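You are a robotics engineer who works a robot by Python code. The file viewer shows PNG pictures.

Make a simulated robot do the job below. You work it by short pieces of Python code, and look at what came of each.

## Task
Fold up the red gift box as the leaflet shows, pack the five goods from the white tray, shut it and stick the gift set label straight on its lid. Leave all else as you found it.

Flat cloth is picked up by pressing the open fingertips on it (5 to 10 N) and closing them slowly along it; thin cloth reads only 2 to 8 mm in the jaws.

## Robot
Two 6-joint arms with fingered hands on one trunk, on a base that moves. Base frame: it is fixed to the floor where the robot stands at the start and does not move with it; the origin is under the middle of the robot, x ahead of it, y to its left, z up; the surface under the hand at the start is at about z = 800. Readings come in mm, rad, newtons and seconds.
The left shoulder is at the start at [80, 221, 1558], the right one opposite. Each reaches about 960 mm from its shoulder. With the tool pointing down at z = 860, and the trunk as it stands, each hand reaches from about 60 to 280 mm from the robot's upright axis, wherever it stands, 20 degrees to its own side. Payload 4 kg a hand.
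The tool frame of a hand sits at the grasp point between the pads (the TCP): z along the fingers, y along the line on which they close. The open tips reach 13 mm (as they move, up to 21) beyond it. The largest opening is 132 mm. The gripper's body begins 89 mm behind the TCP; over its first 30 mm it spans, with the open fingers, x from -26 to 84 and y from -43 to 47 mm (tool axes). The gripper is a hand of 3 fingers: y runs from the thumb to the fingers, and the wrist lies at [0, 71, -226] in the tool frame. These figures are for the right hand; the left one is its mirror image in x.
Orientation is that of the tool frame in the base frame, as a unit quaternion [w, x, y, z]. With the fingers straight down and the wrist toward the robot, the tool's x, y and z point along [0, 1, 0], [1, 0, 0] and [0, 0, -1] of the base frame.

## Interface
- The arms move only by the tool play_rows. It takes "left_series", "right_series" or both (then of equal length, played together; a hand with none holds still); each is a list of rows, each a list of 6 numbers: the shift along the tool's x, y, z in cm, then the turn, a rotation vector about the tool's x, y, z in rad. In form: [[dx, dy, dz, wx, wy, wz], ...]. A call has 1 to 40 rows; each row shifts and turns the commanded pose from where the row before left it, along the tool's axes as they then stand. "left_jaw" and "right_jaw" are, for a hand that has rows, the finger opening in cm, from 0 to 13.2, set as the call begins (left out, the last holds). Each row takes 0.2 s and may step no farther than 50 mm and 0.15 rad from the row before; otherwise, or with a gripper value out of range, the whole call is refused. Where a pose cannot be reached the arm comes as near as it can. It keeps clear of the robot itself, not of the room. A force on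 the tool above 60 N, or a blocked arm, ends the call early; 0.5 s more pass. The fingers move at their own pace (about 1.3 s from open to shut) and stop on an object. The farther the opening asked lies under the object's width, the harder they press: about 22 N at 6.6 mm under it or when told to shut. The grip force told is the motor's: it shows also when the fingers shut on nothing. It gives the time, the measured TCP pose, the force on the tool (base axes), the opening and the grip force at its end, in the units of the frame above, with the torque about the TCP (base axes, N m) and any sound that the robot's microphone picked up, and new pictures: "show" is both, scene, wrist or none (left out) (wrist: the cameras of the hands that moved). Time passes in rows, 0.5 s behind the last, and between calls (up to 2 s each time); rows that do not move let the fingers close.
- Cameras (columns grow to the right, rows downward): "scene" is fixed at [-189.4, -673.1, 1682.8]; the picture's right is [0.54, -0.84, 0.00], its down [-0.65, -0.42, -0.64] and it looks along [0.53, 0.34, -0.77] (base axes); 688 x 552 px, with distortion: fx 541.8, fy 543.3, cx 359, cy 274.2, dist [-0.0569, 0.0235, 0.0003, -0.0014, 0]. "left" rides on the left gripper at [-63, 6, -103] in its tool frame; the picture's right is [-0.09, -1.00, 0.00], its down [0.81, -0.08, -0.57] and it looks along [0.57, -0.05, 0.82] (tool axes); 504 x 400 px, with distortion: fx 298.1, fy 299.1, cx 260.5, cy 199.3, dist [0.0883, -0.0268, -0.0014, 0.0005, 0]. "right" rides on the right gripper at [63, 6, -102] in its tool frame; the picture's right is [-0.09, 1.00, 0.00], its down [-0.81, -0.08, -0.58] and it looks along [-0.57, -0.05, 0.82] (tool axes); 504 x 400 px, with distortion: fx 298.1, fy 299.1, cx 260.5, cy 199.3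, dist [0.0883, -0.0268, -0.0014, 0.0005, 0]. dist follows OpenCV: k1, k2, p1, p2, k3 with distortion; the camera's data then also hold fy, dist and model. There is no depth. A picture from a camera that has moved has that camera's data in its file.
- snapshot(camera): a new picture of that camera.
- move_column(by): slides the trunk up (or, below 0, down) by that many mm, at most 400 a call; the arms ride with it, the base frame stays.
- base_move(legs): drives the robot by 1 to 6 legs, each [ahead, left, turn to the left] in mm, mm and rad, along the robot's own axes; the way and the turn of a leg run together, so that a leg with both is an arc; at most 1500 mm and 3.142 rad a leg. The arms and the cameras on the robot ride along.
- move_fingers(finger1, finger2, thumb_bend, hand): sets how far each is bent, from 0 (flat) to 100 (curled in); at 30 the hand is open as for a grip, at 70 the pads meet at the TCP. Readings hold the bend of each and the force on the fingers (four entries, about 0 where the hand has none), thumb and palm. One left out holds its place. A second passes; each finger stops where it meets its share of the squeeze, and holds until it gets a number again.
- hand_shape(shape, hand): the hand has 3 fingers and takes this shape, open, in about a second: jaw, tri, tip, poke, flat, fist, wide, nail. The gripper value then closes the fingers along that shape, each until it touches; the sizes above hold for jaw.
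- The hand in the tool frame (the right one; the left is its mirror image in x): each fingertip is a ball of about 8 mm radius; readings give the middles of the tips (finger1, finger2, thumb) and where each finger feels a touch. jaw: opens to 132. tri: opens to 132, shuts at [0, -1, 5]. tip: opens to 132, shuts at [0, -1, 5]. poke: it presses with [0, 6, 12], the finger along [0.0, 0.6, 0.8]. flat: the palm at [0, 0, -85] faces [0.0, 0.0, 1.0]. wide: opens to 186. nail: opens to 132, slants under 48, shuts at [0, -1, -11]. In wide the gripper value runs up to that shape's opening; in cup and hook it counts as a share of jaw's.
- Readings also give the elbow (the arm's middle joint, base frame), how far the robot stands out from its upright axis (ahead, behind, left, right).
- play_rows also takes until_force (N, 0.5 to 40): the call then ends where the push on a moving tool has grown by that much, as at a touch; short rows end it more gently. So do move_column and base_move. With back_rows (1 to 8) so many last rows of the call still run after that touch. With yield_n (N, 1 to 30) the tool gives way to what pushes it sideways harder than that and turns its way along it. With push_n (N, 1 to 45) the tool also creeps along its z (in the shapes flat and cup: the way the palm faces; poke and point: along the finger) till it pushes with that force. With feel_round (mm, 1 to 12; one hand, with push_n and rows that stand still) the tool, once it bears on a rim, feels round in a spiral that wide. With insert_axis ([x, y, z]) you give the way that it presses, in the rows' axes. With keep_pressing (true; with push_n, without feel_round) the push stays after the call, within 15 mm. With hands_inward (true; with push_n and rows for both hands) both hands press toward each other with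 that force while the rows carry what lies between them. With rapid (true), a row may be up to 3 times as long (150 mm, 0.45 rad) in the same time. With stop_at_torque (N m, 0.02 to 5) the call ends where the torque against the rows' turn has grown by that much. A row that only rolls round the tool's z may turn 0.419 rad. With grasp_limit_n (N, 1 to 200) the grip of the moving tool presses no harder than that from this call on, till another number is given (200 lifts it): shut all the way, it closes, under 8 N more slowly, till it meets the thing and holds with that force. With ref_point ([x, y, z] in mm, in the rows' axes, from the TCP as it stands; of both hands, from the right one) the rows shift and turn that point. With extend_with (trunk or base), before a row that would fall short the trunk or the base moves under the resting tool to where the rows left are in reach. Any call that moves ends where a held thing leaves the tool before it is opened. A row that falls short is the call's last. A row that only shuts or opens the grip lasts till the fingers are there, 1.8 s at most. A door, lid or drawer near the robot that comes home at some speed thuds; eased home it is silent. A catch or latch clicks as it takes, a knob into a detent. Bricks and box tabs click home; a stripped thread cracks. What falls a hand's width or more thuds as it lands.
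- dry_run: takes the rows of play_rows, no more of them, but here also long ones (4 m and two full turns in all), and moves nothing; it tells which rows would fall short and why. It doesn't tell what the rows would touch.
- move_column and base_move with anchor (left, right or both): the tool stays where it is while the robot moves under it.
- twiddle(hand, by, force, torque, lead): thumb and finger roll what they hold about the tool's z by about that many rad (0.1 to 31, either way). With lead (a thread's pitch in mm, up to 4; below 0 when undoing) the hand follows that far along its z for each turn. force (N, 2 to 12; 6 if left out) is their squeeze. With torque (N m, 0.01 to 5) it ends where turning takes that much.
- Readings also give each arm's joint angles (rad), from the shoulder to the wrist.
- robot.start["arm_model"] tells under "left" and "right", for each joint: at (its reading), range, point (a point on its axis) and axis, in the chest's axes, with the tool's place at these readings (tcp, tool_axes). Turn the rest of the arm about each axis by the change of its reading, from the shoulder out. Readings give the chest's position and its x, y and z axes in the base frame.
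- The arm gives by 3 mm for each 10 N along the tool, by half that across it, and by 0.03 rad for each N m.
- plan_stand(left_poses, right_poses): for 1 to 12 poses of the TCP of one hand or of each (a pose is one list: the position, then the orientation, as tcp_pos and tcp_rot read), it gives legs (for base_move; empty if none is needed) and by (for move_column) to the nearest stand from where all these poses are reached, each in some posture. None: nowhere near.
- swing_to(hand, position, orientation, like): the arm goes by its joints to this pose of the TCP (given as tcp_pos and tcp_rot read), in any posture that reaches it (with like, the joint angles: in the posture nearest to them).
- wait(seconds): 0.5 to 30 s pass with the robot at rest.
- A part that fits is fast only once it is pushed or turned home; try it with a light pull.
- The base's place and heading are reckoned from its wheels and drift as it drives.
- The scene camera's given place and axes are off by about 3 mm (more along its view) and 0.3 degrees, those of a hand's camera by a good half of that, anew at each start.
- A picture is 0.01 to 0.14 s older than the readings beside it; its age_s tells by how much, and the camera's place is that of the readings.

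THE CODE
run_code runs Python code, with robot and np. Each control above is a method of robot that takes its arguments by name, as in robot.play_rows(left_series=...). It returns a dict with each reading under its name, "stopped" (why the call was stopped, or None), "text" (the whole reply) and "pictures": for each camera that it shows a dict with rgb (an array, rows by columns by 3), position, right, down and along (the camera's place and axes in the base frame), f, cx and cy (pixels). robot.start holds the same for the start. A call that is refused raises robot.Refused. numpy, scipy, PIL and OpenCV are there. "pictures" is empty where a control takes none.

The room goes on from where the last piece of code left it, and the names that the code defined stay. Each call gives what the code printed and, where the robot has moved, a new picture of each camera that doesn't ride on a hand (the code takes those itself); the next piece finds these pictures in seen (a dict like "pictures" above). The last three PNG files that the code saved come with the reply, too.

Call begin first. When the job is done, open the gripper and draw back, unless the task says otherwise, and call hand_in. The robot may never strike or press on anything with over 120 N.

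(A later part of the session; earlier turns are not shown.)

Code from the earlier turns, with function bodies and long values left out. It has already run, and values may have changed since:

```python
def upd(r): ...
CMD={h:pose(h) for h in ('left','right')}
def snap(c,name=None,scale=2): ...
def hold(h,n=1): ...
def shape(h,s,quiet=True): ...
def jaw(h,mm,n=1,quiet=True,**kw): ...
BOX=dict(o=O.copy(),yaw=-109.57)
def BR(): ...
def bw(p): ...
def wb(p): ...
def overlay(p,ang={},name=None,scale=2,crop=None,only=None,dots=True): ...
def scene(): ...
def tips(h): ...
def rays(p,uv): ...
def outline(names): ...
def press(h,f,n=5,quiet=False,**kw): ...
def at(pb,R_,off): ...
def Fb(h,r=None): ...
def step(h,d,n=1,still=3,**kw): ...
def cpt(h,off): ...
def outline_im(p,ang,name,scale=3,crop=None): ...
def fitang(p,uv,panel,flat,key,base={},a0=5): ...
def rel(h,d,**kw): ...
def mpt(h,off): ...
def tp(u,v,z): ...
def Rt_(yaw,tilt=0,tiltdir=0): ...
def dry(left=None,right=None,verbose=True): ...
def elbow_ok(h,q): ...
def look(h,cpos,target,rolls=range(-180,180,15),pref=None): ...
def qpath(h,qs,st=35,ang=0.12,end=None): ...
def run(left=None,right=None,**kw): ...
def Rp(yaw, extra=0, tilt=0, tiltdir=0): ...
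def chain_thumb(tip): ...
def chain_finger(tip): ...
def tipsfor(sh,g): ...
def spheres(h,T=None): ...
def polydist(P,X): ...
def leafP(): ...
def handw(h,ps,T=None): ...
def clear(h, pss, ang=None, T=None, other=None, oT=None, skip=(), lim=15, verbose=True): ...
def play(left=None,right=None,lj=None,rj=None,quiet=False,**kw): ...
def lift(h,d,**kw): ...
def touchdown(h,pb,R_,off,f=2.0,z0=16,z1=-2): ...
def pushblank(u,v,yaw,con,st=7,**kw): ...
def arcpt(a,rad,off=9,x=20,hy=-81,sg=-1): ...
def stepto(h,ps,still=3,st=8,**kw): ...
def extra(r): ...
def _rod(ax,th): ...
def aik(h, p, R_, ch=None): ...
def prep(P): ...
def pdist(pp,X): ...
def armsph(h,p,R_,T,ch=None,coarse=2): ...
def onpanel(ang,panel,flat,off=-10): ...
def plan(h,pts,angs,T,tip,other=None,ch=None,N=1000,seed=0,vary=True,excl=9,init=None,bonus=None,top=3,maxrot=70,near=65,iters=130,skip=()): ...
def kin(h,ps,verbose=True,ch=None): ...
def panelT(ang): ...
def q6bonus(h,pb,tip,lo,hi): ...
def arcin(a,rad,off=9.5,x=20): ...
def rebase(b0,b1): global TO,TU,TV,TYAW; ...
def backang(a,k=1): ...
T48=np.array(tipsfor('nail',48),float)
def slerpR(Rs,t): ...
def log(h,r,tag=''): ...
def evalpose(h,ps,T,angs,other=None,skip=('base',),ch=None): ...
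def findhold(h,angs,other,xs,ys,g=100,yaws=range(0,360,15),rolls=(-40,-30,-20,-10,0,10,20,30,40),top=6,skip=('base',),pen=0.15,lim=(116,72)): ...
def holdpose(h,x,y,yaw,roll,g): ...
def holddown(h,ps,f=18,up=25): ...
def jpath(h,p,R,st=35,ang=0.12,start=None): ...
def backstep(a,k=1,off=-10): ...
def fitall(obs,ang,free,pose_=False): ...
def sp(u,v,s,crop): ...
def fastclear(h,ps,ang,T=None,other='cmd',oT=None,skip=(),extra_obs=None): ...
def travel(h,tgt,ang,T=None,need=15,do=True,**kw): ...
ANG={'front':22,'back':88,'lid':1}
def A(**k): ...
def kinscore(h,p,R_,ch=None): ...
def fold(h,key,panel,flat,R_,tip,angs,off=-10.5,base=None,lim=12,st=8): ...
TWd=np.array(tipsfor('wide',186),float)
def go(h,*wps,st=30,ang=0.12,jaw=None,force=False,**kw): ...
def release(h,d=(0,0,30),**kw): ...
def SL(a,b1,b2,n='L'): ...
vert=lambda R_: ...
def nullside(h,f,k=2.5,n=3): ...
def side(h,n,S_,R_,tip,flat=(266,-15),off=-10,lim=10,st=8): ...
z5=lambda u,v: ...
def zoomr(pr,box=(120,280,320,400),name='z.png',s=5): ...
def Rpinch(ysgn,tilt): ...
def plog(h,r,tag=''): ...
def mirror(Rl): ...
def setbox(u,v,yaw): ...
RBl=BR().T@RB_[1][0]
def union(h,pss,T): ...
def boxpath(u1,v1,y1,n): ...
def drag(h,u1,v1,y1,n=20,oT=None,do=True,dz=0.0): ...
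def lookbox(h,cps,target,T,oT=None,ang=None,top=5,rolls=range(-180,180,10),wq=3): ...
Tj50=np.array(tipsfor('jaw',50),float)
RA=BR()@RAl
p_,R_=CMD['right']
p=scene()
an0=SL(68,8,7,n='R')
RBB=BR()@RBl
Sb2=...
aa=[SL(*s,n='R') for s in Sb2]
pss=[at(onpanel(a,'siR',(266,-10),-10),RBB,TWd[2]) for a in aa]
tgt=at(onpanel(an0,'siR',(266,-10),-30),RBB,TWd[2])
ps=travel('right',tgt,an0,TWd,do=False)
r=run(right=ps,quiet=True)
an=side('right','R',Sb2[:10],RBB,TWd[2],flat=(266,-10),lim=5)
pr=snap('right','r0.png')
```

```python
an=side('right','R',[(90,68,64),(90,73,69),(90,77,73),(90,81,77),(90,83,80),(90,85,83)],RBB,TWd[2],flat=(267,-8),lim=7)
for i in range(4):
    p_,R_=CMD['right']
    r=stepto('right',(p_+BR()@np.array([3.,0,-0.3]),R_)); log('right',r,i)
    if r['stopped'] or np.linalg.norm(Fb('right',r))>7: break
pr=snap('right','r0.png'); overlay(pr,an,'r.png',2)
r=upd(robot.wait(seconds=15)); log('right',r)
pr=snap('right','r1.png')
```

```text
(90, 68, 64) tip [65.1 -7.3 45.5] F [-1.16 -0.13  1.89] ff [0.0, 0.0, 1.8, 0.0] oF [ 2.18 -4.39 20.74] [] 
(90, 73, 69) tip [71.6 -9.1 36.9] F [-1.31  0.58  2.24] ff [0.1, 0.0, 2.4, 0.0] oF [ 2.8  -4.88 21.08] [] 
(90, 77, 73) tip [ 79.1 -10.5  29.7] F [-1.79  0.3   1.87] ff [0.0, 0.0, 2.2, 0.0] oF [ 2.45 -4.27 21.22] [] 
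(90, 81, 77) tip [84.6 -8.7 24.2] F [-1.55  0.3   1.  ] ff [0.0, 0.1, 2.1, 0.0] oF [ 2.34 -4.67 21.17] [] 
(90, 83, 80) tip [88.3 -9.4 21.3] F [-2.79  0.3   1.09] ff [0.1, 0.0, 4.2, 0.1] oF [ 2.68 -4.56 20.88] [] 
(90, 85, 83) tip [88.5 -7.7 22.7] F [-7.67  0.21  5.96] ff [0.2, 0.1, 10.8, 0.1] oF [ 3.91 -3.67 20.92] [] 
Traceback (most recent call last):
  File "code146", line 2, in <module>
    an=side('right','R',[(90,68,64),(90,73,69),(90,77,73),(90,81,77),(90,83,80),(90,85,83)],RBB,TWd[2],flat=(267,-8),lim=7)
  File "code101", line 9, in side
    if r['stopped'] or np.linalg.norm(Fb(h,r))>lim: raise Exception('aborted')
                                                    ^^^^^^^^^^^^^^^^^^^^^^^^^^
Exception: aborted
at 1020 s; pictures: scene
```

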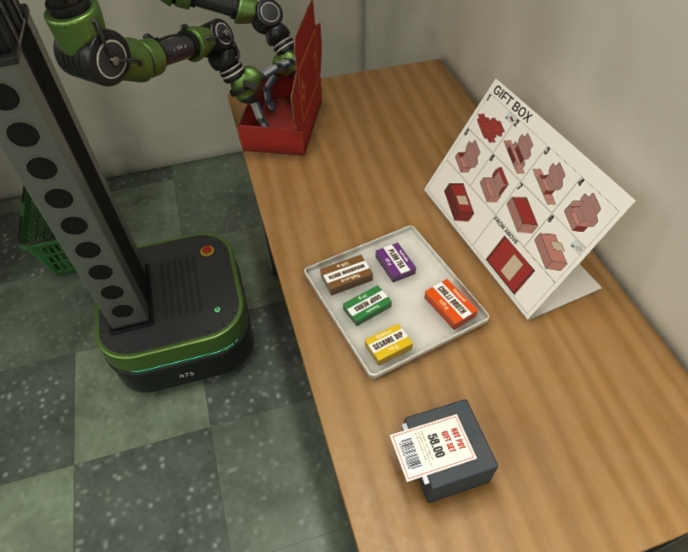

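```python
for d in ([0,0,3],[1.5,0,2],[2,0,1.5],[2,0,1]):
    p_,R_=CMD['right']
    r=stepto('right',(p_+BR()@np.array(d,float),R_)); log('right',r,d)
    if r['stopped'] or np.linalg.norm(Fb('right',r))>11: break
pr=snap('right','r0.png')
r=upd(robot.wait(seconds=15)); log('right',r)
pr=snap('right','r1.png'); overlay(pr,SL(90,85,83,n='R'),'r.png',2)
```

```text
[0, 0, 3] tip [87.8 -5.4 22.8] F [-6.67 -0.08  1.38] ff [0.0, 0.0, 2.5, 0.1] oF [ 2.27 -4.47 20.27] [] 
[1.5, 0, 2] tip [87.6 -3.1 24.3] F [-3.6  -0.78 -0.05] ff [0.1, 0.0, 3.2, 0.0] oF [ 0.95 -3.95 20.06] [] 
[2, 0, 1.5] tip [89.7 -1.9 27.3] F [-4.46 -0.7  -0.08] ff [0.1, 0.1, 4.5, 0.0] oF [ 1.52 -4.35 19.84] [] 
[2, 0, 1] tip [89.2 -2.3 27.5] F [-5.82 -0.3  -0.6 ] ff [0.0, 0.0, 5.4, 0.0] oF [ 2.15 -4.5  20.8 ] [] 
 tip [89.2 -2.3 27.5] F [-5.81 -0.12 -0.41] ff [0.0, 0.0, 5.4, 0.0] oF [ 1.75 -4.27 20.56] []
at 1040 s; pictures: scene, r0.png, r1.png, r.png
```

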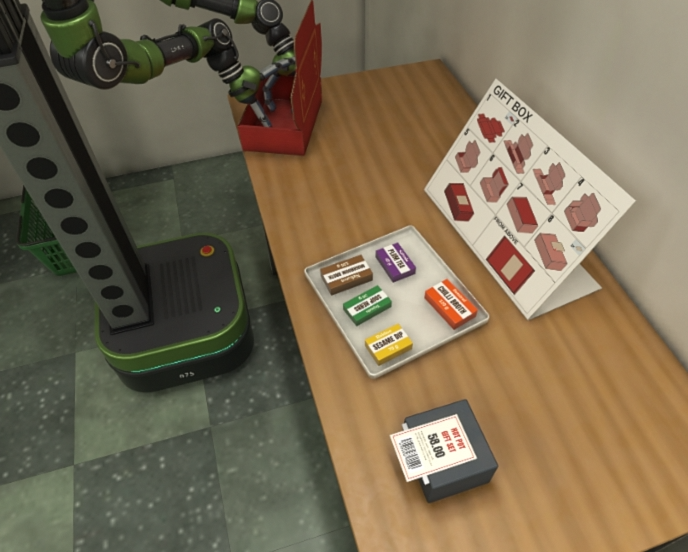

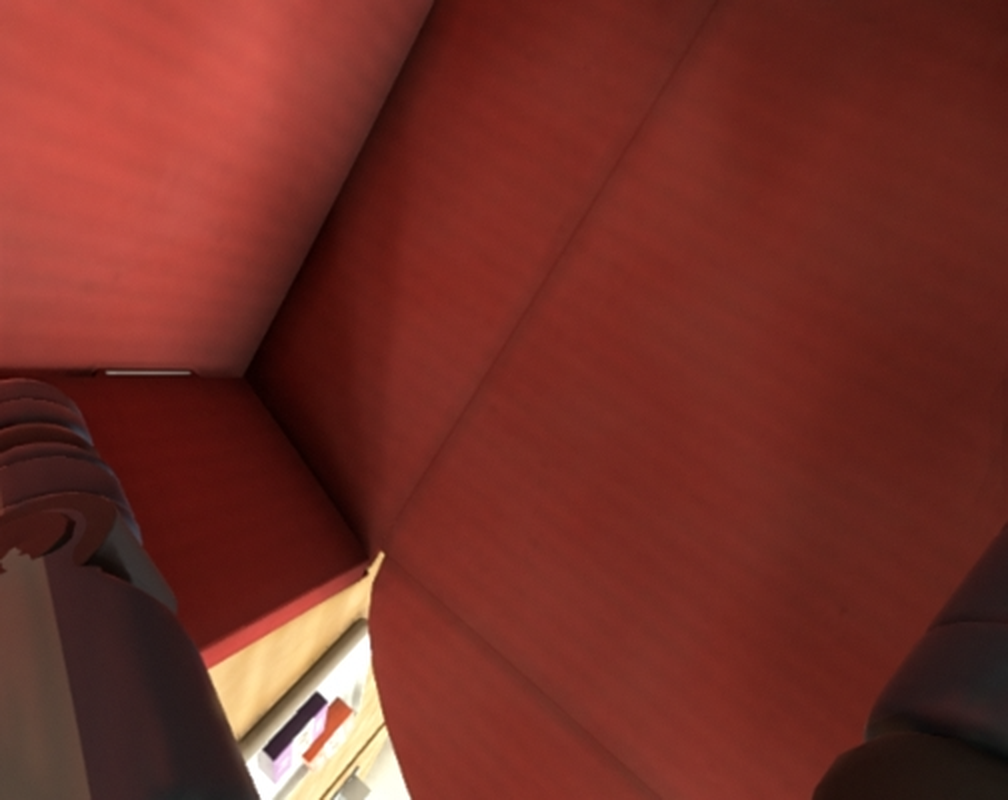

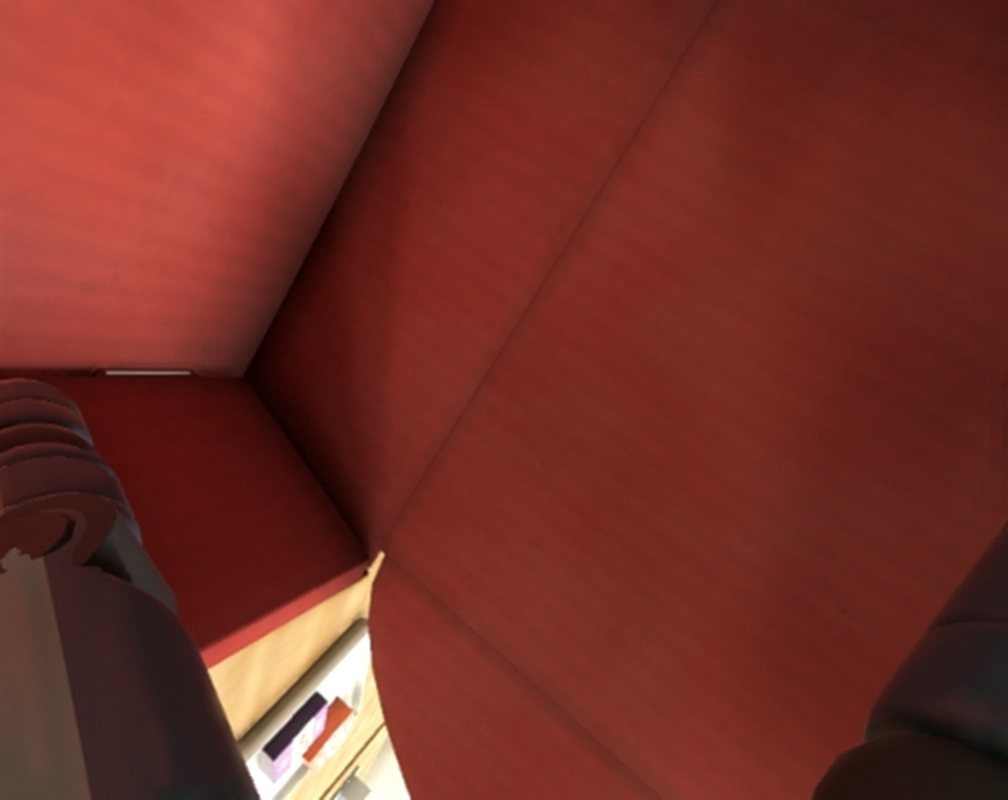

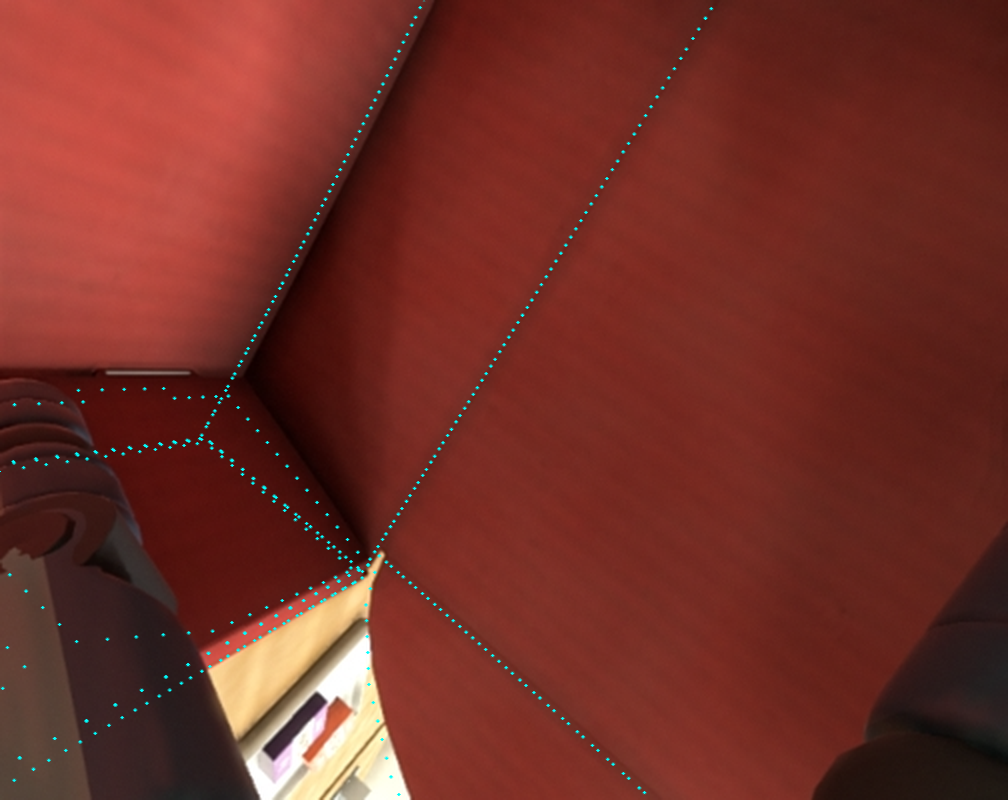

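```python
for d in ([3,0,-1],[3,0,-1],[3,0,0],[3,0,0]):
    p_,R_=CMD['right']
    r=stepto('right',(p_+BR()@np.array(d,float),R_)); log('right',r,d)
    if r['stopped'] or np.linalg.norm(Fb('right',r))>11: break
r=upd(robot.wait(seconds=10)); log('right',r)
pr=snap('right','r0.png')
for i in range(5):
    p_,R_=CMD['right']
    r=stepto('right',(p_+BR()@np.array([-7.,0,1]),R_)); log('right',r,i)
pr=snap('right','r1.png'); overlay(pr,SL(90,85,83,n='R'),'r.png',2)
```

```text
[3, 0, -1] tip [91.4 -2.  28.4] F [-9.56 -1.08  2.64] ff [0.1, 0.0, 9.9, 0.0] oF [ 2.6  -3.86 20.35] [] 
[3, 0, -1] tip [91.8 -2.3 29. ] F [-12.5   -0.78   4.26] ff [0.1, 0.1, 13.0, 0.0] oF [ 3.76 -3.99 20.44] [] 
 tip [94.5 -0.8 27.8] F [-10.09   0.47   3.54] ff [0.0, 0.0, 8.5, 0.1] oF [ 4.52 -3.42 20.59] [] 
0 tip [92.7 -4.7 27.4] F [-2.83  0.28  0.69] ff [0.1, 0.0, 2.1, 0.0] oF [ 2.99 -3.43 19.99] [] 
1 tip [87.9 -2.7 28.1] F [-0.55 -0.24  0.28] ff [0.0, 0.1, 0.7, 0.1] oF [ 2.57 -3.81 19.83] [] 
2 tip [80.4 -2.5 28.3] F [-0.53 -0.23  0.35] ff [0.0, 0.0, 0.8, 0.0] oF [ 3.2  -3.91 19.81] [] 
3 tip [74.2 -5.5 30.7] F [-0.57  0.04  0.36] ff [0.0, 0.0, 0.6, 0.0] oF [ 2.94 -3.94 19.75] [] 
4 tip [67.2 -5.7 31.4] F [-0.41  0.3   0.25] ff [0.0, 0.0, 0.5, 0.0] oF [ 2.38 -3.79 19.9 ] []
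at 1060 s; pictures: scene, r0.png, r1.png, r.png
```

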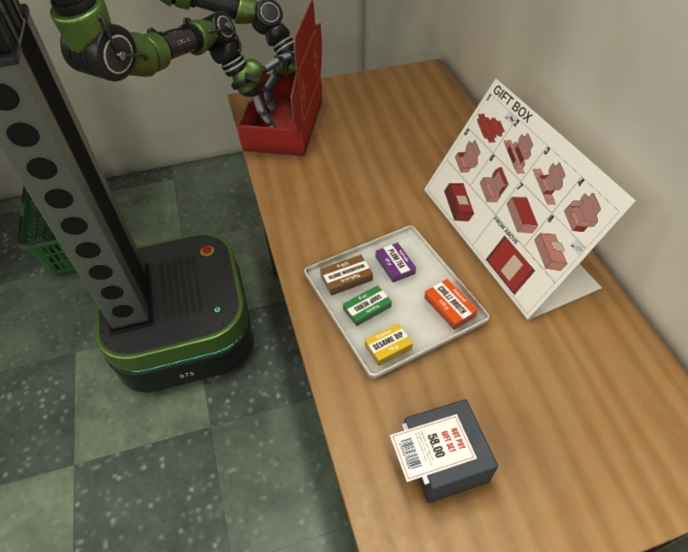

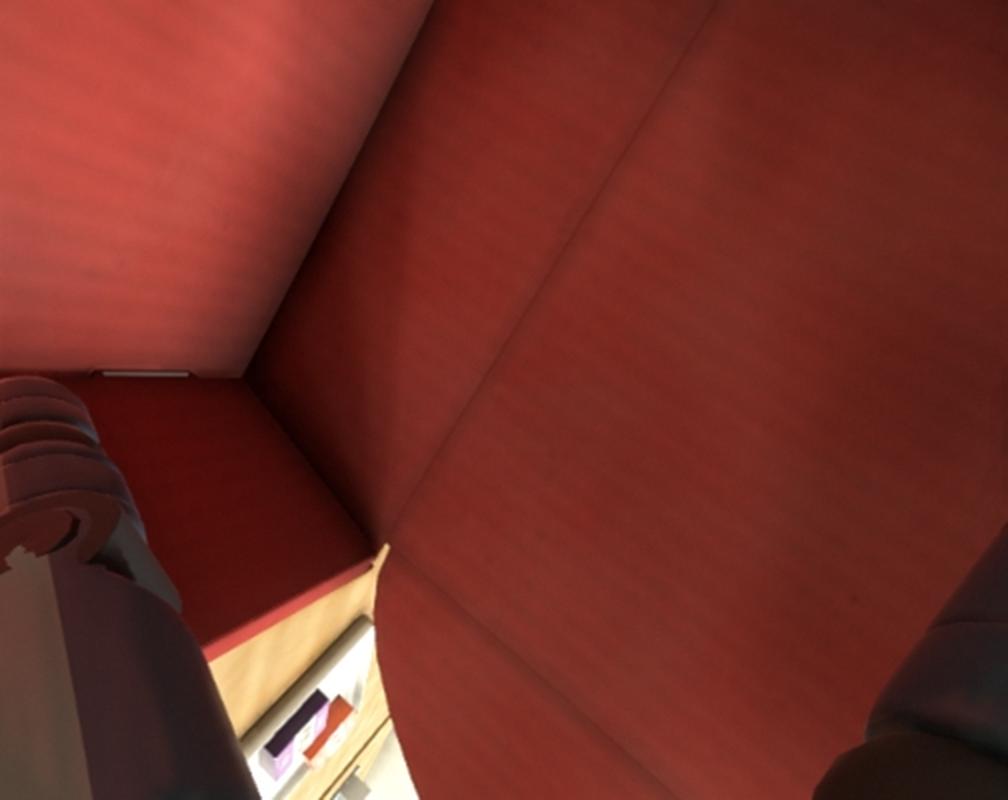

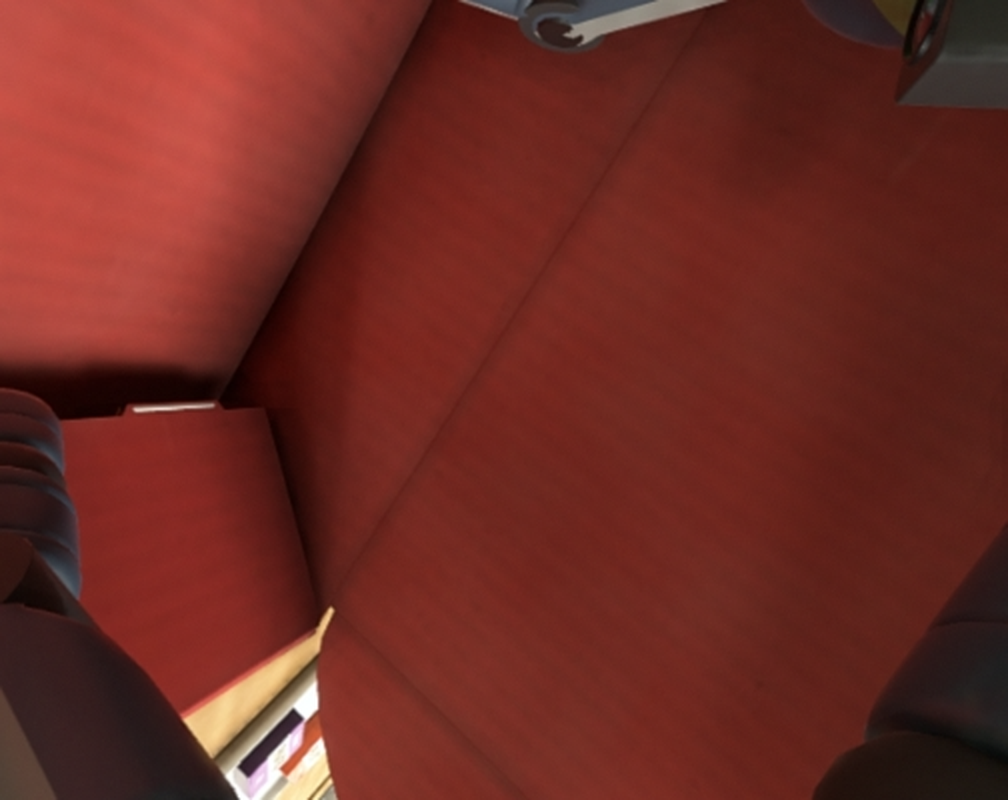

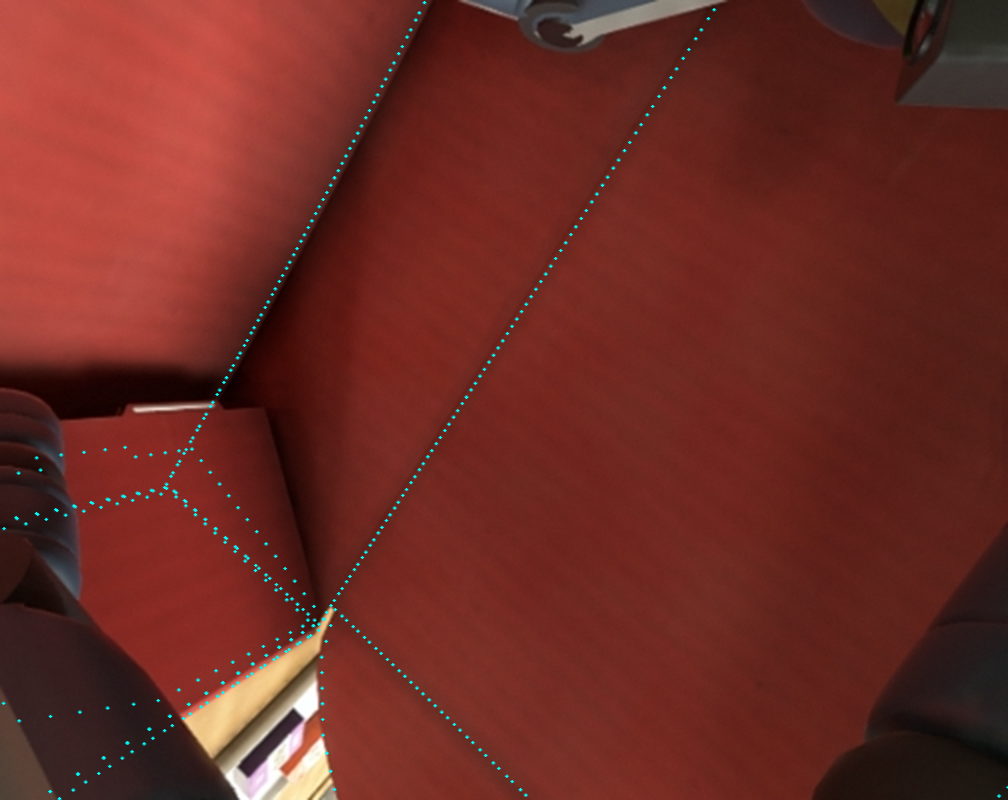

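```python
for q in ([60,-8,38],[53,-8,48],[47,-8,60],[42,-8,80],[45,-12,115]):
    r=stepto('right',at(np.array(q,float),RBB,TWd[2])); log('right',r,q)
pr=snap('right','r1.png'); overlay(pr,SL(85,66,62,n='R'),'r.png',2)
p=scene(); overlay(p,SL(85,66,62,n='R'),'s.png',4,(190,0,430,240))
```

```text
[60, -8, 38] tip [60.6 -9.3 36.1] F [0.19 0.2  0.28] ff [0.0, 0.1, 0.0, 0.0] oF [ 2.59 -4.   20.04] [] 
[53, -8, 48] tip [53.7 -9.4 46.6] F [0.04 0.12 0.36] ff [0.0, 0.0, 0.0, 0.1] oF [ 2.95 -3.73 20.05] [] 
[47, -8, 60] tip [48.2 -7.8 58.4] F [ 0.   -0.3   0.11] ff [0.0, 0.0, 0.0, 0.1] oF [ 3.01 -3.69 19.94] [] 
[42, -8, 80] tip [42.  -9.8 77.9] F [0.1  0.25 0.01] ff [0.1, 0.1, 0.0, 0.1] oF [ 2.86 -3.76 20.06] [] 
[45, -12, 115] tip [ 45.9 -12.8 111.8] F [-0.   -0.03  0.12] ff [0.0, 0.0, 0.0, 0.0] oF [ 2.6  -3.74 19.83] []
at 1067 s; pictures: scene, r1.png, r.png, s.png
```

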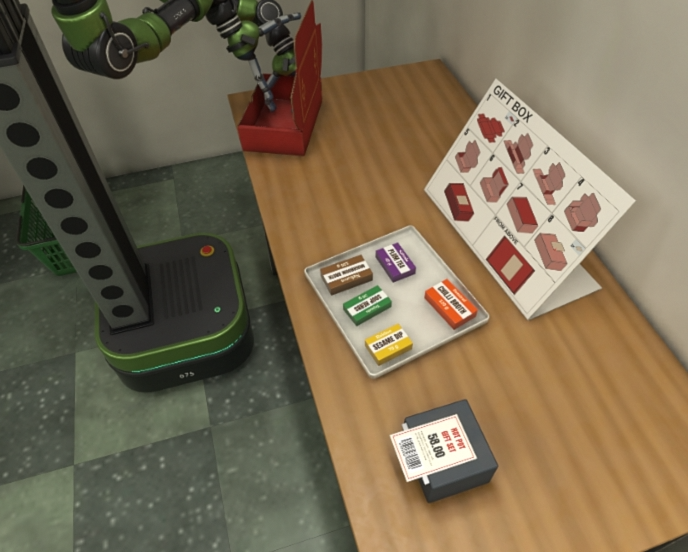

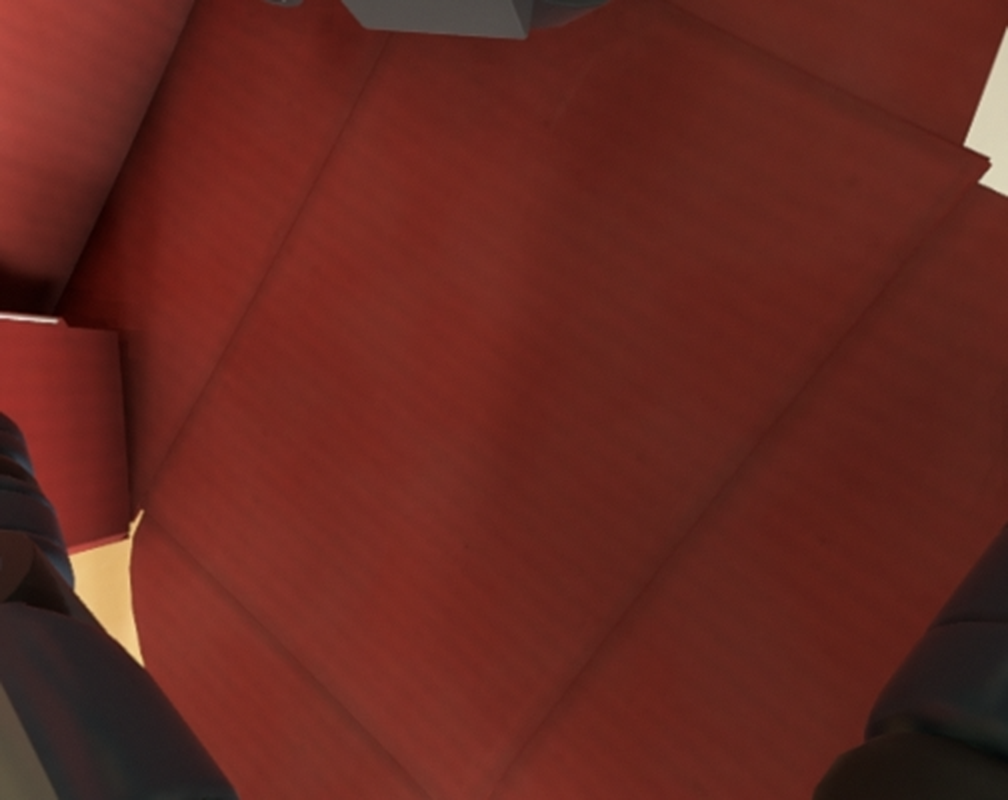

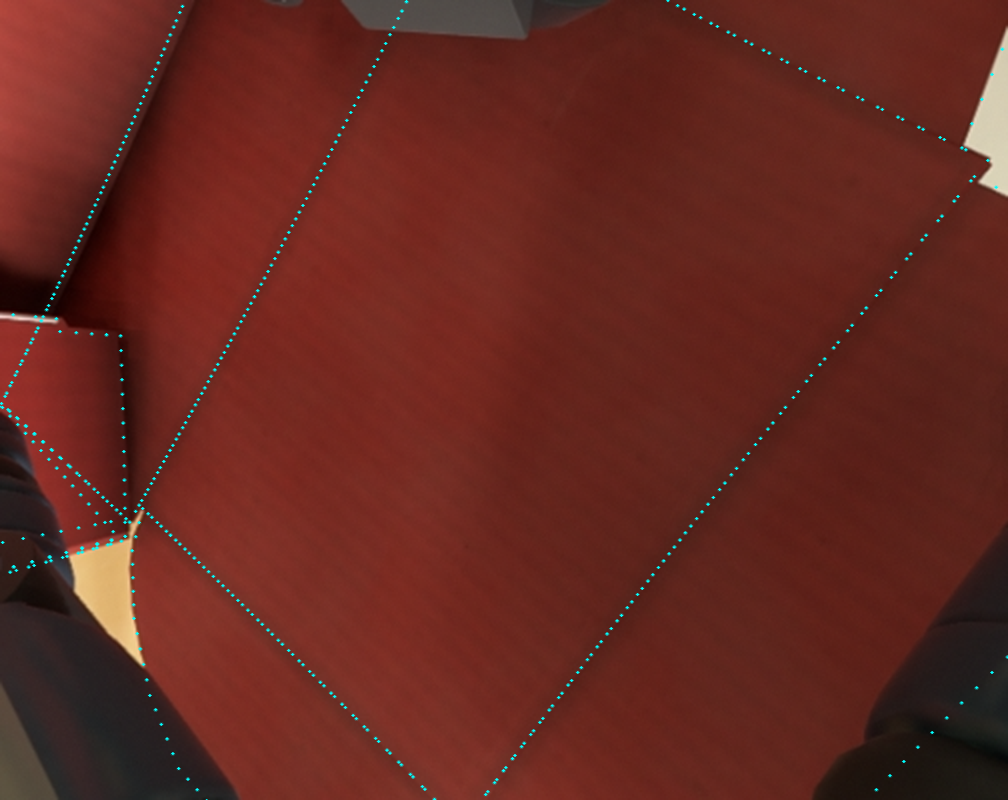

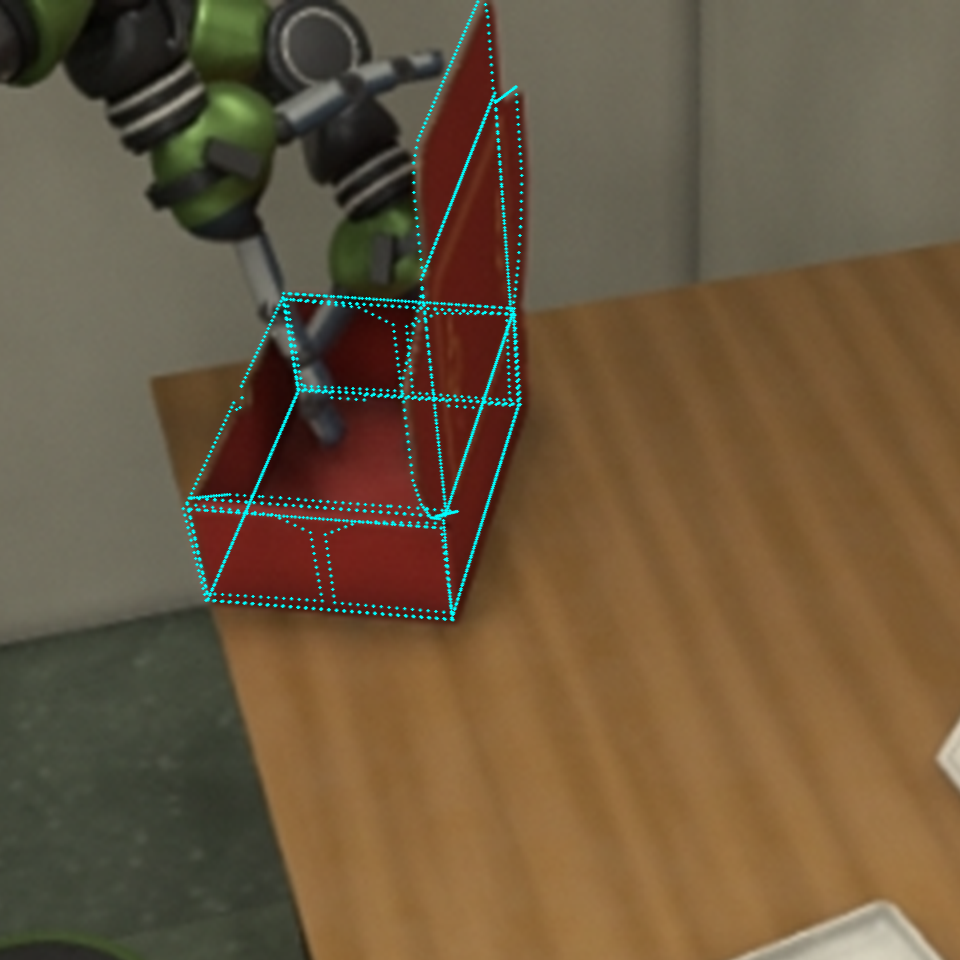

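```python
BOX['o']=bw([1.5,1.0,0])
Tj70=np.array(tipsfor('jaw',70),float); print(Tj70)
an0=SL(85,66,62,n='R')
Sp=[(85,66,62),(88,70,66),(90,75,71),(90,79,75),(90,82,78)]
aa=[SL(*s,n='R') for s in Sp]
for tilt in (10,15,20):
    Rq=Rpinch(1,tilt); pss=[at(onpanel(a,'siR',(270,0),-10),Rq,Tj70[2]) for a in aa]
    print(tilt,[wb(x[0]).round() for x in pss]); kin('right',pss); clear('right',pss,aa,Tj70,oT=Tj50,lim=15)
```

```text
[[ 12.  43.   5.]
 [-12.  43.   5.]
 [  0. -44.   4.]]
10 [array([110.,  -1.,  58.]), array([112.,  -1.,  46.]), array([118.,  -1.,  36.]), array([124.,  -1.,  30.]), array([130.,  -1.,  26.])]
right kin min 64.1 at 4/5 q [-0.25 -0.22  1.49  0.63 -0.79  1.84] slack 143 maxjump 0.04 end [-0.25 -0.22  1.49  0.63 -0.79  1.84]
right clear [(1.7, 'siR', 'th2', 3), (12.5, 'table', 'f3', 4), (13.4, 'base', 'th2', 4)]
15 [array([110.,  -1.,  58.]), array([112.,  -1.,  46.]), array([118.,  -1.,  36.]), array([124.,  -1.,  30.]), array([130.,  -1.,  26.])]
right kin min 53.6 at 4/5 q [-0.29 -0.25  1.51  0.59 -0.69  1.85] slack 146 maxjump 0.05 end [-0.29 -0.25  1.51  0.59 -0.69  1.85]
right clear [(1.7, 'siR', 'th2', 3), (11.5, 'table', 'f3', 4), (13.4, 'base', 'th2', 4)]
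20 [array([110.,  -1.,  57.]), array([112.,  -1.,  46.]), array([118.,  -1.,  35.]), array([124.,  -1.,  29.]), array([130.,  -1.,  25.])]
right kin min 42.5 at 4/5 q [-0.35 -0.28  1.51  0.54 -0.57  1.86] slack 147 maxjump 0.05 end [-0.35 -0.28  1.51  0.54 -0.57  1.86]
right clear [(1.7, 'siR', 'th2', 3), (10.5, 'table', 'f3', 4), (13.4, 'base', 'th2', 4)]
at 1067 s; pictures: none, as the robot has not moved
```

```python
Rq=Rpinch(1,12)
pre=(bw([108,-18,135]),Rq)
ps=travel('right',pre,an0,TWd,do=False); print(fastclear('right',ps,an0,TWd,oT=Tj50).min(0))
r=run(right=ps,quiet=True); shape('right','jaw'); jaw('right',70); print(tips('right'))
pr=snap('right','r1.png'); overlay(pr,an0,'r.png',2)
r=go('right',at(onpanel(an0,'siR',(270,0),-18),Rq,Tj70[2]),st=12,until_force=3,quiet=True); log('right',r)
if not r['stopped']: an=side('right','R',Sp,Rq,Tj70[2],flat=(270,0),lim=7)
pr=snap('right','r0.png')
```

```text
right jpath n 25 q [-0.84  0.02  1.58 -0.49 -1.62  0.55] -> [-0.37 -0.3   1.88  0.42 -0.98  2.17] zmin 935
right travel bump [0, 0, 100] minclear 18 rows 25
[132.74221417 405.52817408  20.33783407  18.41736598 999.        ]
[[149.5  -5.2 132.6]
 [149.2 -28.4 127. ]
 [ 64.3 -15.6 131.4]]
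 tip [61.2  1.5 60.3] F [ 0.58 -0.41  0.3 ] ff [0.0, 0.0, 0.1, 0.0] oF [ 2.08 -3.41 19.  ] [] 
(85, 66, 62) tip [64.  -0.  51.3] F [-0.01 -0.06  0.1 ] ff [0.0, 0.0, 0.0, 0.0] oF [ 2.13 -3.42 19.5 ] [] 
(88, 70, 66) tip [67.1  1.  42.1] F [-0.08  0.01  0.44] ff [0.0, 0.0, 0.8, 0.1] oF [ 2.12 -3.52 19.83] [] 
(90, 75, 71) tip [72.3  0.4 31.4] F [-0.15 -0.35  0.61] ff [0.0, 0.0, 0.6, 0.1] oF [ 1.93 -3.26 19.28] [] 
(90, 79, 75) tip [78.8  1.6 23.9] F [-0.46 -0.7   0.52] ff [0.1, 0.1, 0.8, 0.0] oF [ 1.76 -3.18 19.78] [] 
(90, 82, 78) tip [86.4  0.8 20.9] F [-0.55 -0.05  0.55] ff [0.0, 0.0, 0.9, 0.0] oF [ 1.79 -3.6  19.26] []
at 1083 s; pictures: scene, r1.png, r.png, r0.png
```

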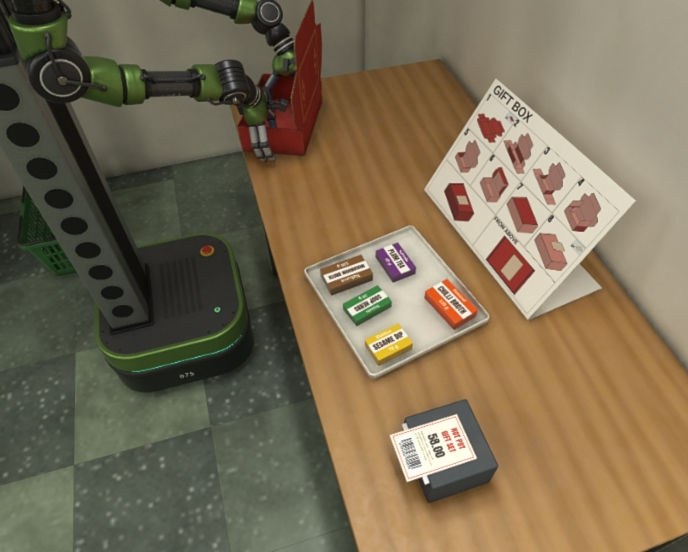

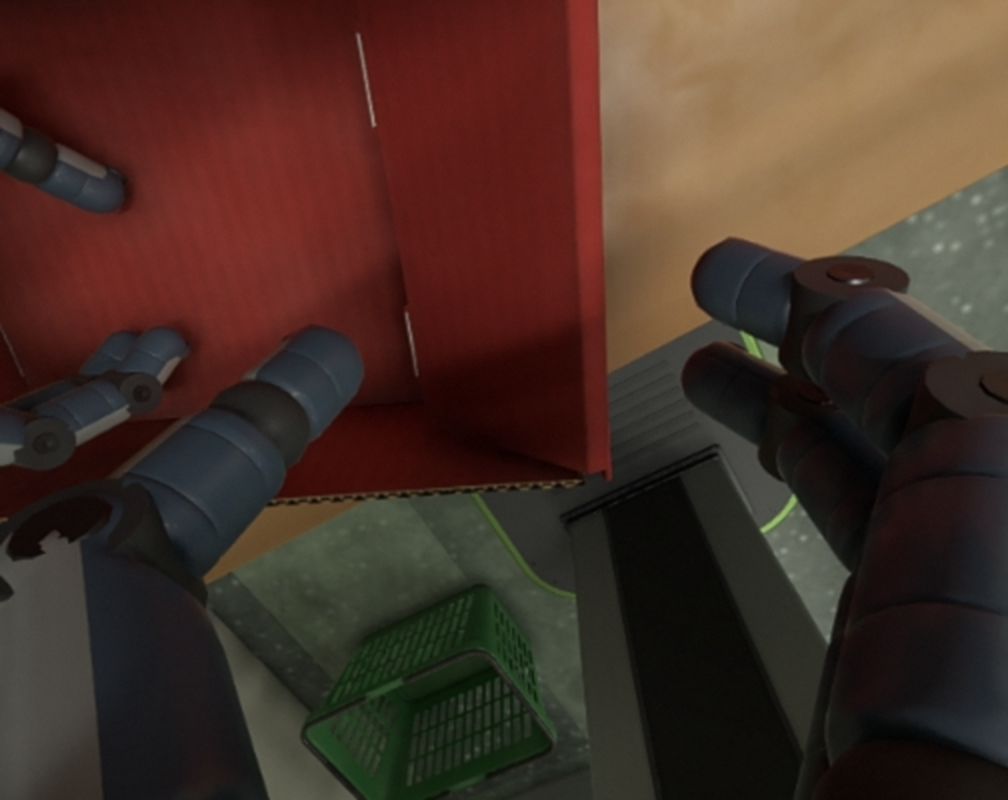

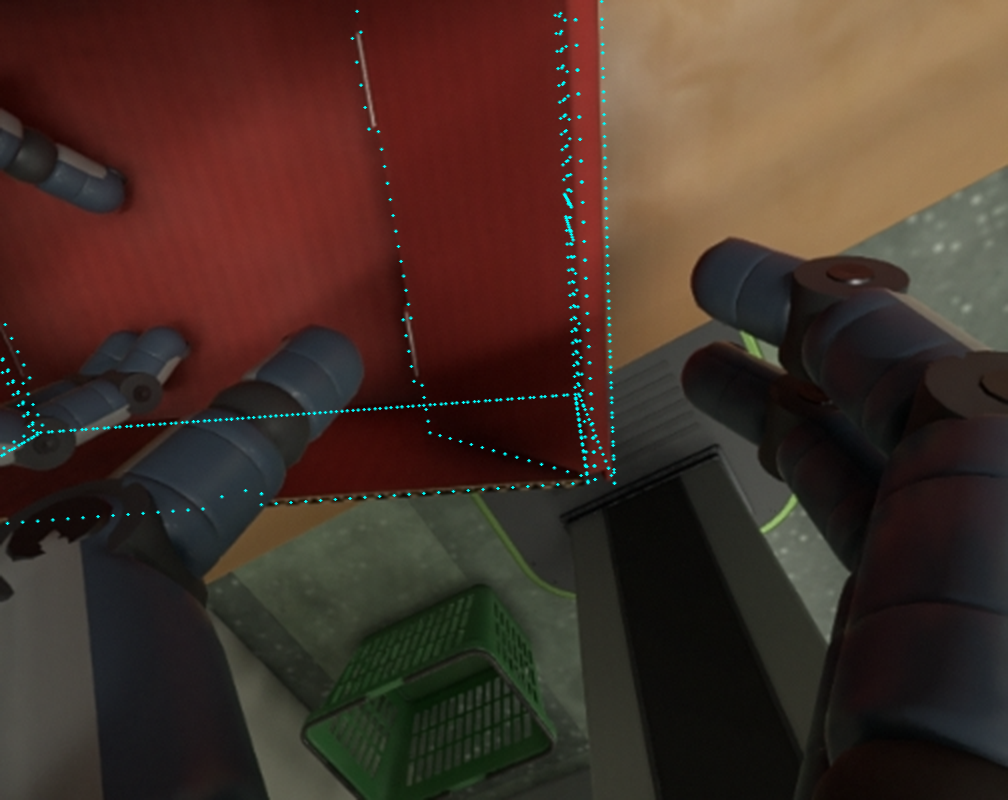

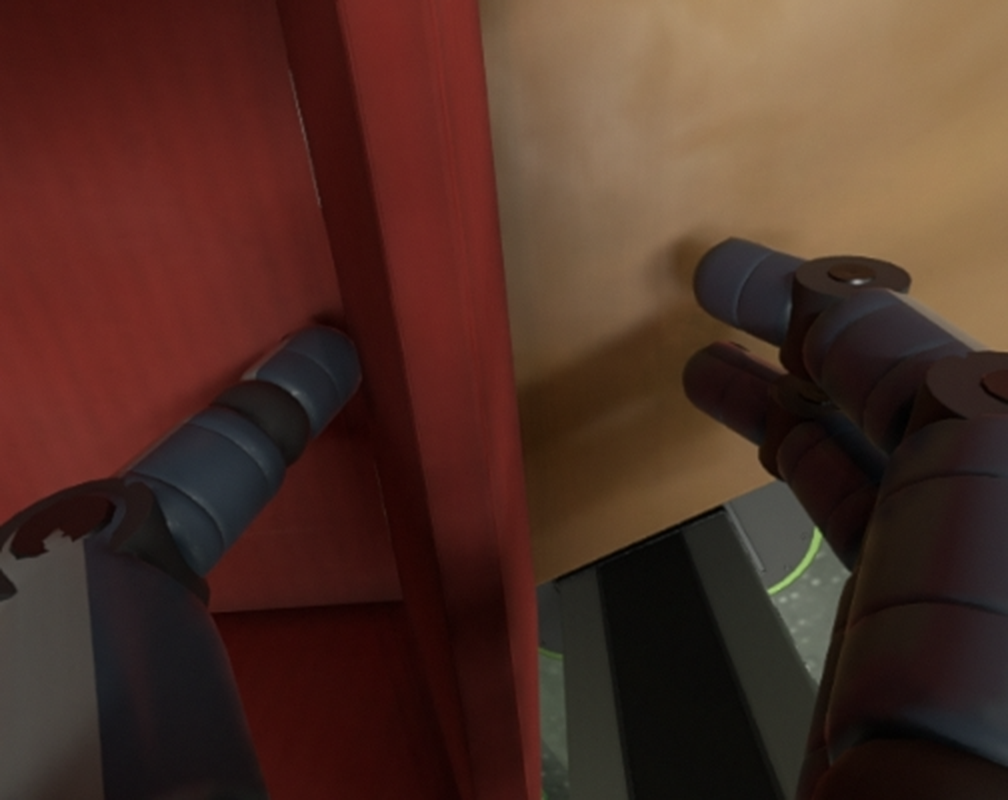

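```python
for cx,z,g in [(123,24,56),(117,23,44),(111,21,32),(113,20,24),(115,19,16),(118,19,8),(121,19,0)]:
    r=stepto('right',(bw([cx,0,z]),Rq),still=1)
    r=play(right=hold('right',6),rj=g,quiet=True); plog('right',r,(cx,g)); print('    ',tips('right')[:,0],tips('right')[:,2])
    if r['stopped'] or np.linalg.norm(Fb('right',r))>12: break
pr=snap('right','r0.png')
```

```text
(123, 56) F [-0.6  0.   0.5] ff [0.1, 0.1, 0.8] gap 56.6 touch [None, None, [-1.0, -31.4, 8.4]] tcp [122.2   0.   23.6] oF [ 1.8 -3.5 19.7] [] 
     [156.7 157.4  83.6] [20.7 15.5 18.7]
(117, 44) F [-0.7 -0.   0.1] ff [0.1, 0.0, 1.0] gap 45.4 touch [None, None, [-1.6, -24.8, 6.9]] tcp [114.7   0.8  22.2] oF [ 1.9 -3.5 19.9] [] 
     [144.5 144.5  82.7] [19.1 14.7 18.6]
(111, 32) F [1.  0.1 0.6] ff [0.4, 0.5, 0.5] gap 32.1 touch [[12.2, 16.5, 5.3], [-11.0, 16.1, 5.2], [-1.2, -17.4, 7.0]] tcp [109.3   2.   21.8] oF [ 1.6 -3.4 19.5] [] 
     [132.1 132.   84.6] [20.  14.9 18. ]
t=1094.2 stop=stopped in row 1 (right hand): the held thing left the tool; the commanded pose is now the measured one
 r p=[644.7 145.8 821.2] dcmd=[ 0.8 -1.7 -0.8] dang=0.004 F=[-3.3, -2.4, 0.5] gap=25.7 ff=[8.1, 8.1, 0.1, 0.0, 10.8, 0.1]
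  left_mean force: [-3.45, 2.37, 19.47]
  left_still pressing with: 20
  left_touch: [[-16.2, 35.1, 13.8], None, [-5.1, -28.9, 13.3]]
  right_mean force: [0.58, 0.46, 0.55]
  right_touch: [[12.2, 12.7, 4.5], [-10.7, 11.6, 3.6], [-0.1, -10.5, 3.5]]
  right joints allow a turn about the tool's z of: [0.349, -5.411]
  stopped in row 1 (right hand): the held thing left the tool; the commanded pose is now the measured one
(113, 24) F [-0.7 -0.2  0.6] ff [8.1, 8.1, 10.8] gap 25.7 touch [[12.2, 12.7, 4.5], [-10.7, 11.6, 3.6], [-0.1, -10.5, 3.5]] tcp [113.    1.9  19.2] oF [ 2.  -3.7 19.5] [('stopped in row 1 (right hand)', 'the held thing left the tool; the commanded pose is now the measured one')] stopped in row 1 (right hand): the held thing left the tool; the commanded pose is now the measured one
     [131.1 130.5  97.6] [17.4 12.4 18.5]
at 1094 s; pictures: scene, r0.png
```

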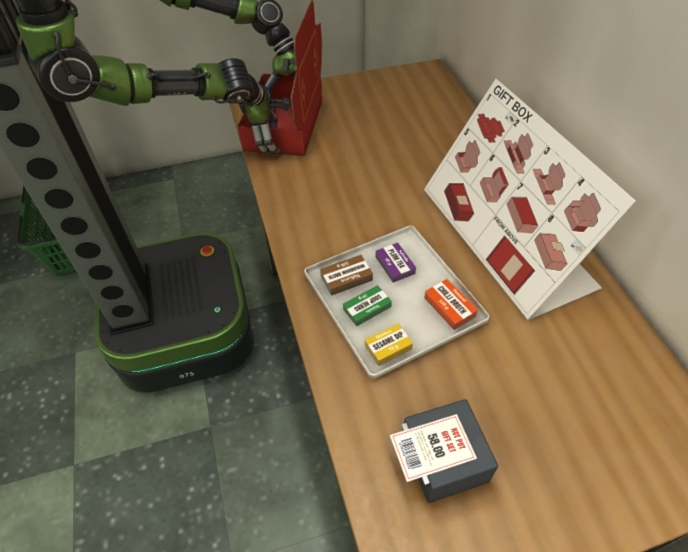

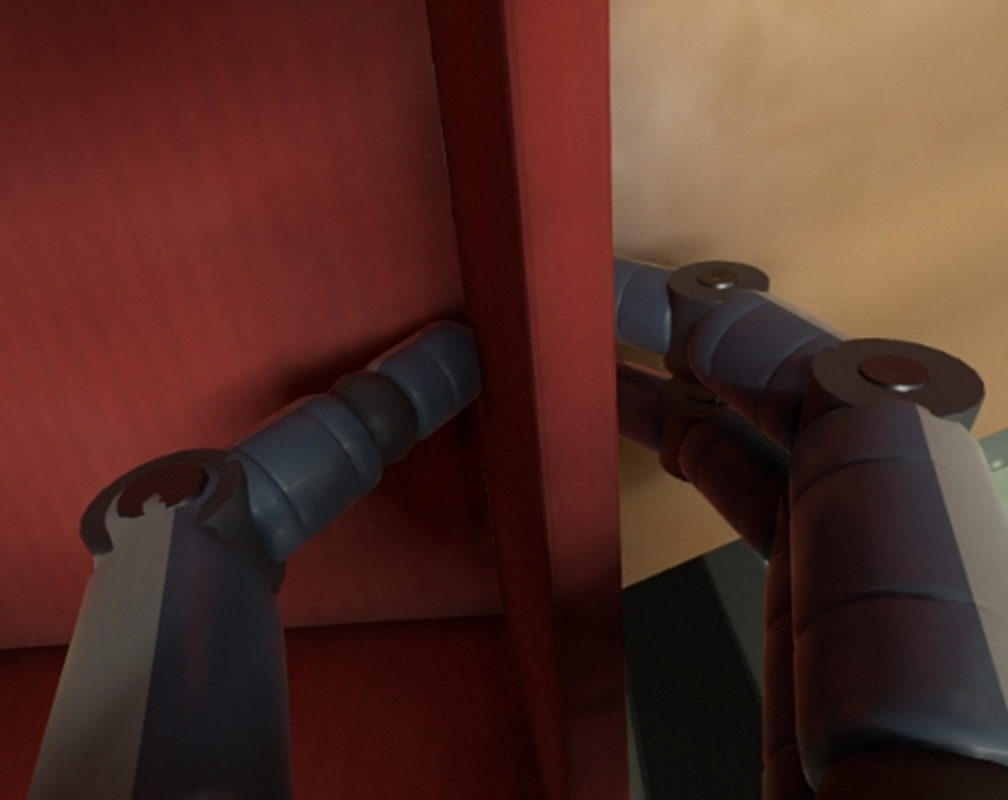

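```python
for cx,z,g in [(115,19,16),(117,19,8),(119,19,0),(121,19,0),(123,19,0)]:
    r=stepto('right',(bw([cx,1,z]),Rq),still=1); 
    if 'heard' in r: print('heard',r['heard'])
    r=play(right=hold('right',6),rj=g,quiet=True); plog('right',r,(cx,g)); print('    ',tips('right')[:,0],tips('right')[:,2])
    if np.linalg.norm(Fb('right',r))>12 or 'heard' in r: break
pr=snap('right','r0.png')
```

```text
t=1095.7 stop=stopped in row 2 (right hand): the held thing left the tool; the commanded pose is now the measured one
 r p=[642.6 146.8 821.1] dcmd=[0.  1.1 0.1] dang=0.005 F=[0.9, -0.3, -0.6] gap=23.2 ff=[0.0, 0.0, 0.0, 0.0, 0.0, 0.0]
  left_still pressing with: 20
  left_touch: [[-15.4, 34.9, 14.3], None, [-4.9, -28.9, 12.8]]
  right joints allow a turn about the tool's z of: [0.349, -5.411]
  stopped in row 2 (right hand): the held thing left the tool; the commanded pose is now the measured one
(115, 16) F [1.1 0.3 0. ] ff [5.9, 5.8, 9.5] gap 19.4 touch [[12.0, 11.0, 4.7], [-10.9, 10.7, 4.7], [0.0, -10.5, 4.7]] tcp [114.3   0.7  20.1] oF [ 1.6 -3.7 19.5] [] 
     [131.1 130.9  97.7] [18.  12.8 17. ]
(117, 8) F [ 3.6  0.4 -0. ] ff [7.2, 7.2, 8.3] gap 12.9 touch [[12.4, 6.9, 4.6], [-10.8, 5.9, 4.8], [-0.2, -2.6, 0.5]] tcp [118.6   0.9  17.9] oF [ 0.7 -3.6 19.9] [] 
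     [130.9 130.7 109. ] [16.5 11.  16.3]
(119, 0) F [ 3.2  0.6 -0.1] ff [8.8, 9.0, 14.5] gap 11.8 touch [[11.3, 5.8, 4.6], [-11.2, 4.9, 3.8], [-0.6, -3.5, 1.8]] tcp [120.2   0.6  19.2] oF [ 0.8 -3.5 19.4] [] 
     [131.1 132.2 110. ] [17.8 13.1 17.3]
(121, 0) F [-0.4 -0.2 -2.1] ff [7.9, 7.9, 16.4] gap 11.2 touch [[11.5, 5.0, 3.9], [-11.2, 4.5, 4.1], [0.8, -5.3, 2.7]] tcp [120.    0.9  18.4] oF [ 1.6 -3.4 20.1] [] 
     [130.5 130.5 108.7] [16.4 11.8 16.5]
(123, 0) F [-2.7  0.5 -2.9] ff [7.5, 7.5, 17.7] gap 10.7 touch [[11.4, 5.2, 3.8], [-10.5, 3.9, 4.1], [-0.4, -4.3, 2.1]] tcp [120.4   0.7  18.7] oF [ 2.3 -3.4 20.8] [] 
     [130.9 130.9 109.1] [16.7 12.1 16.9]
at 1107 s; pictures: scene, r0.png
```

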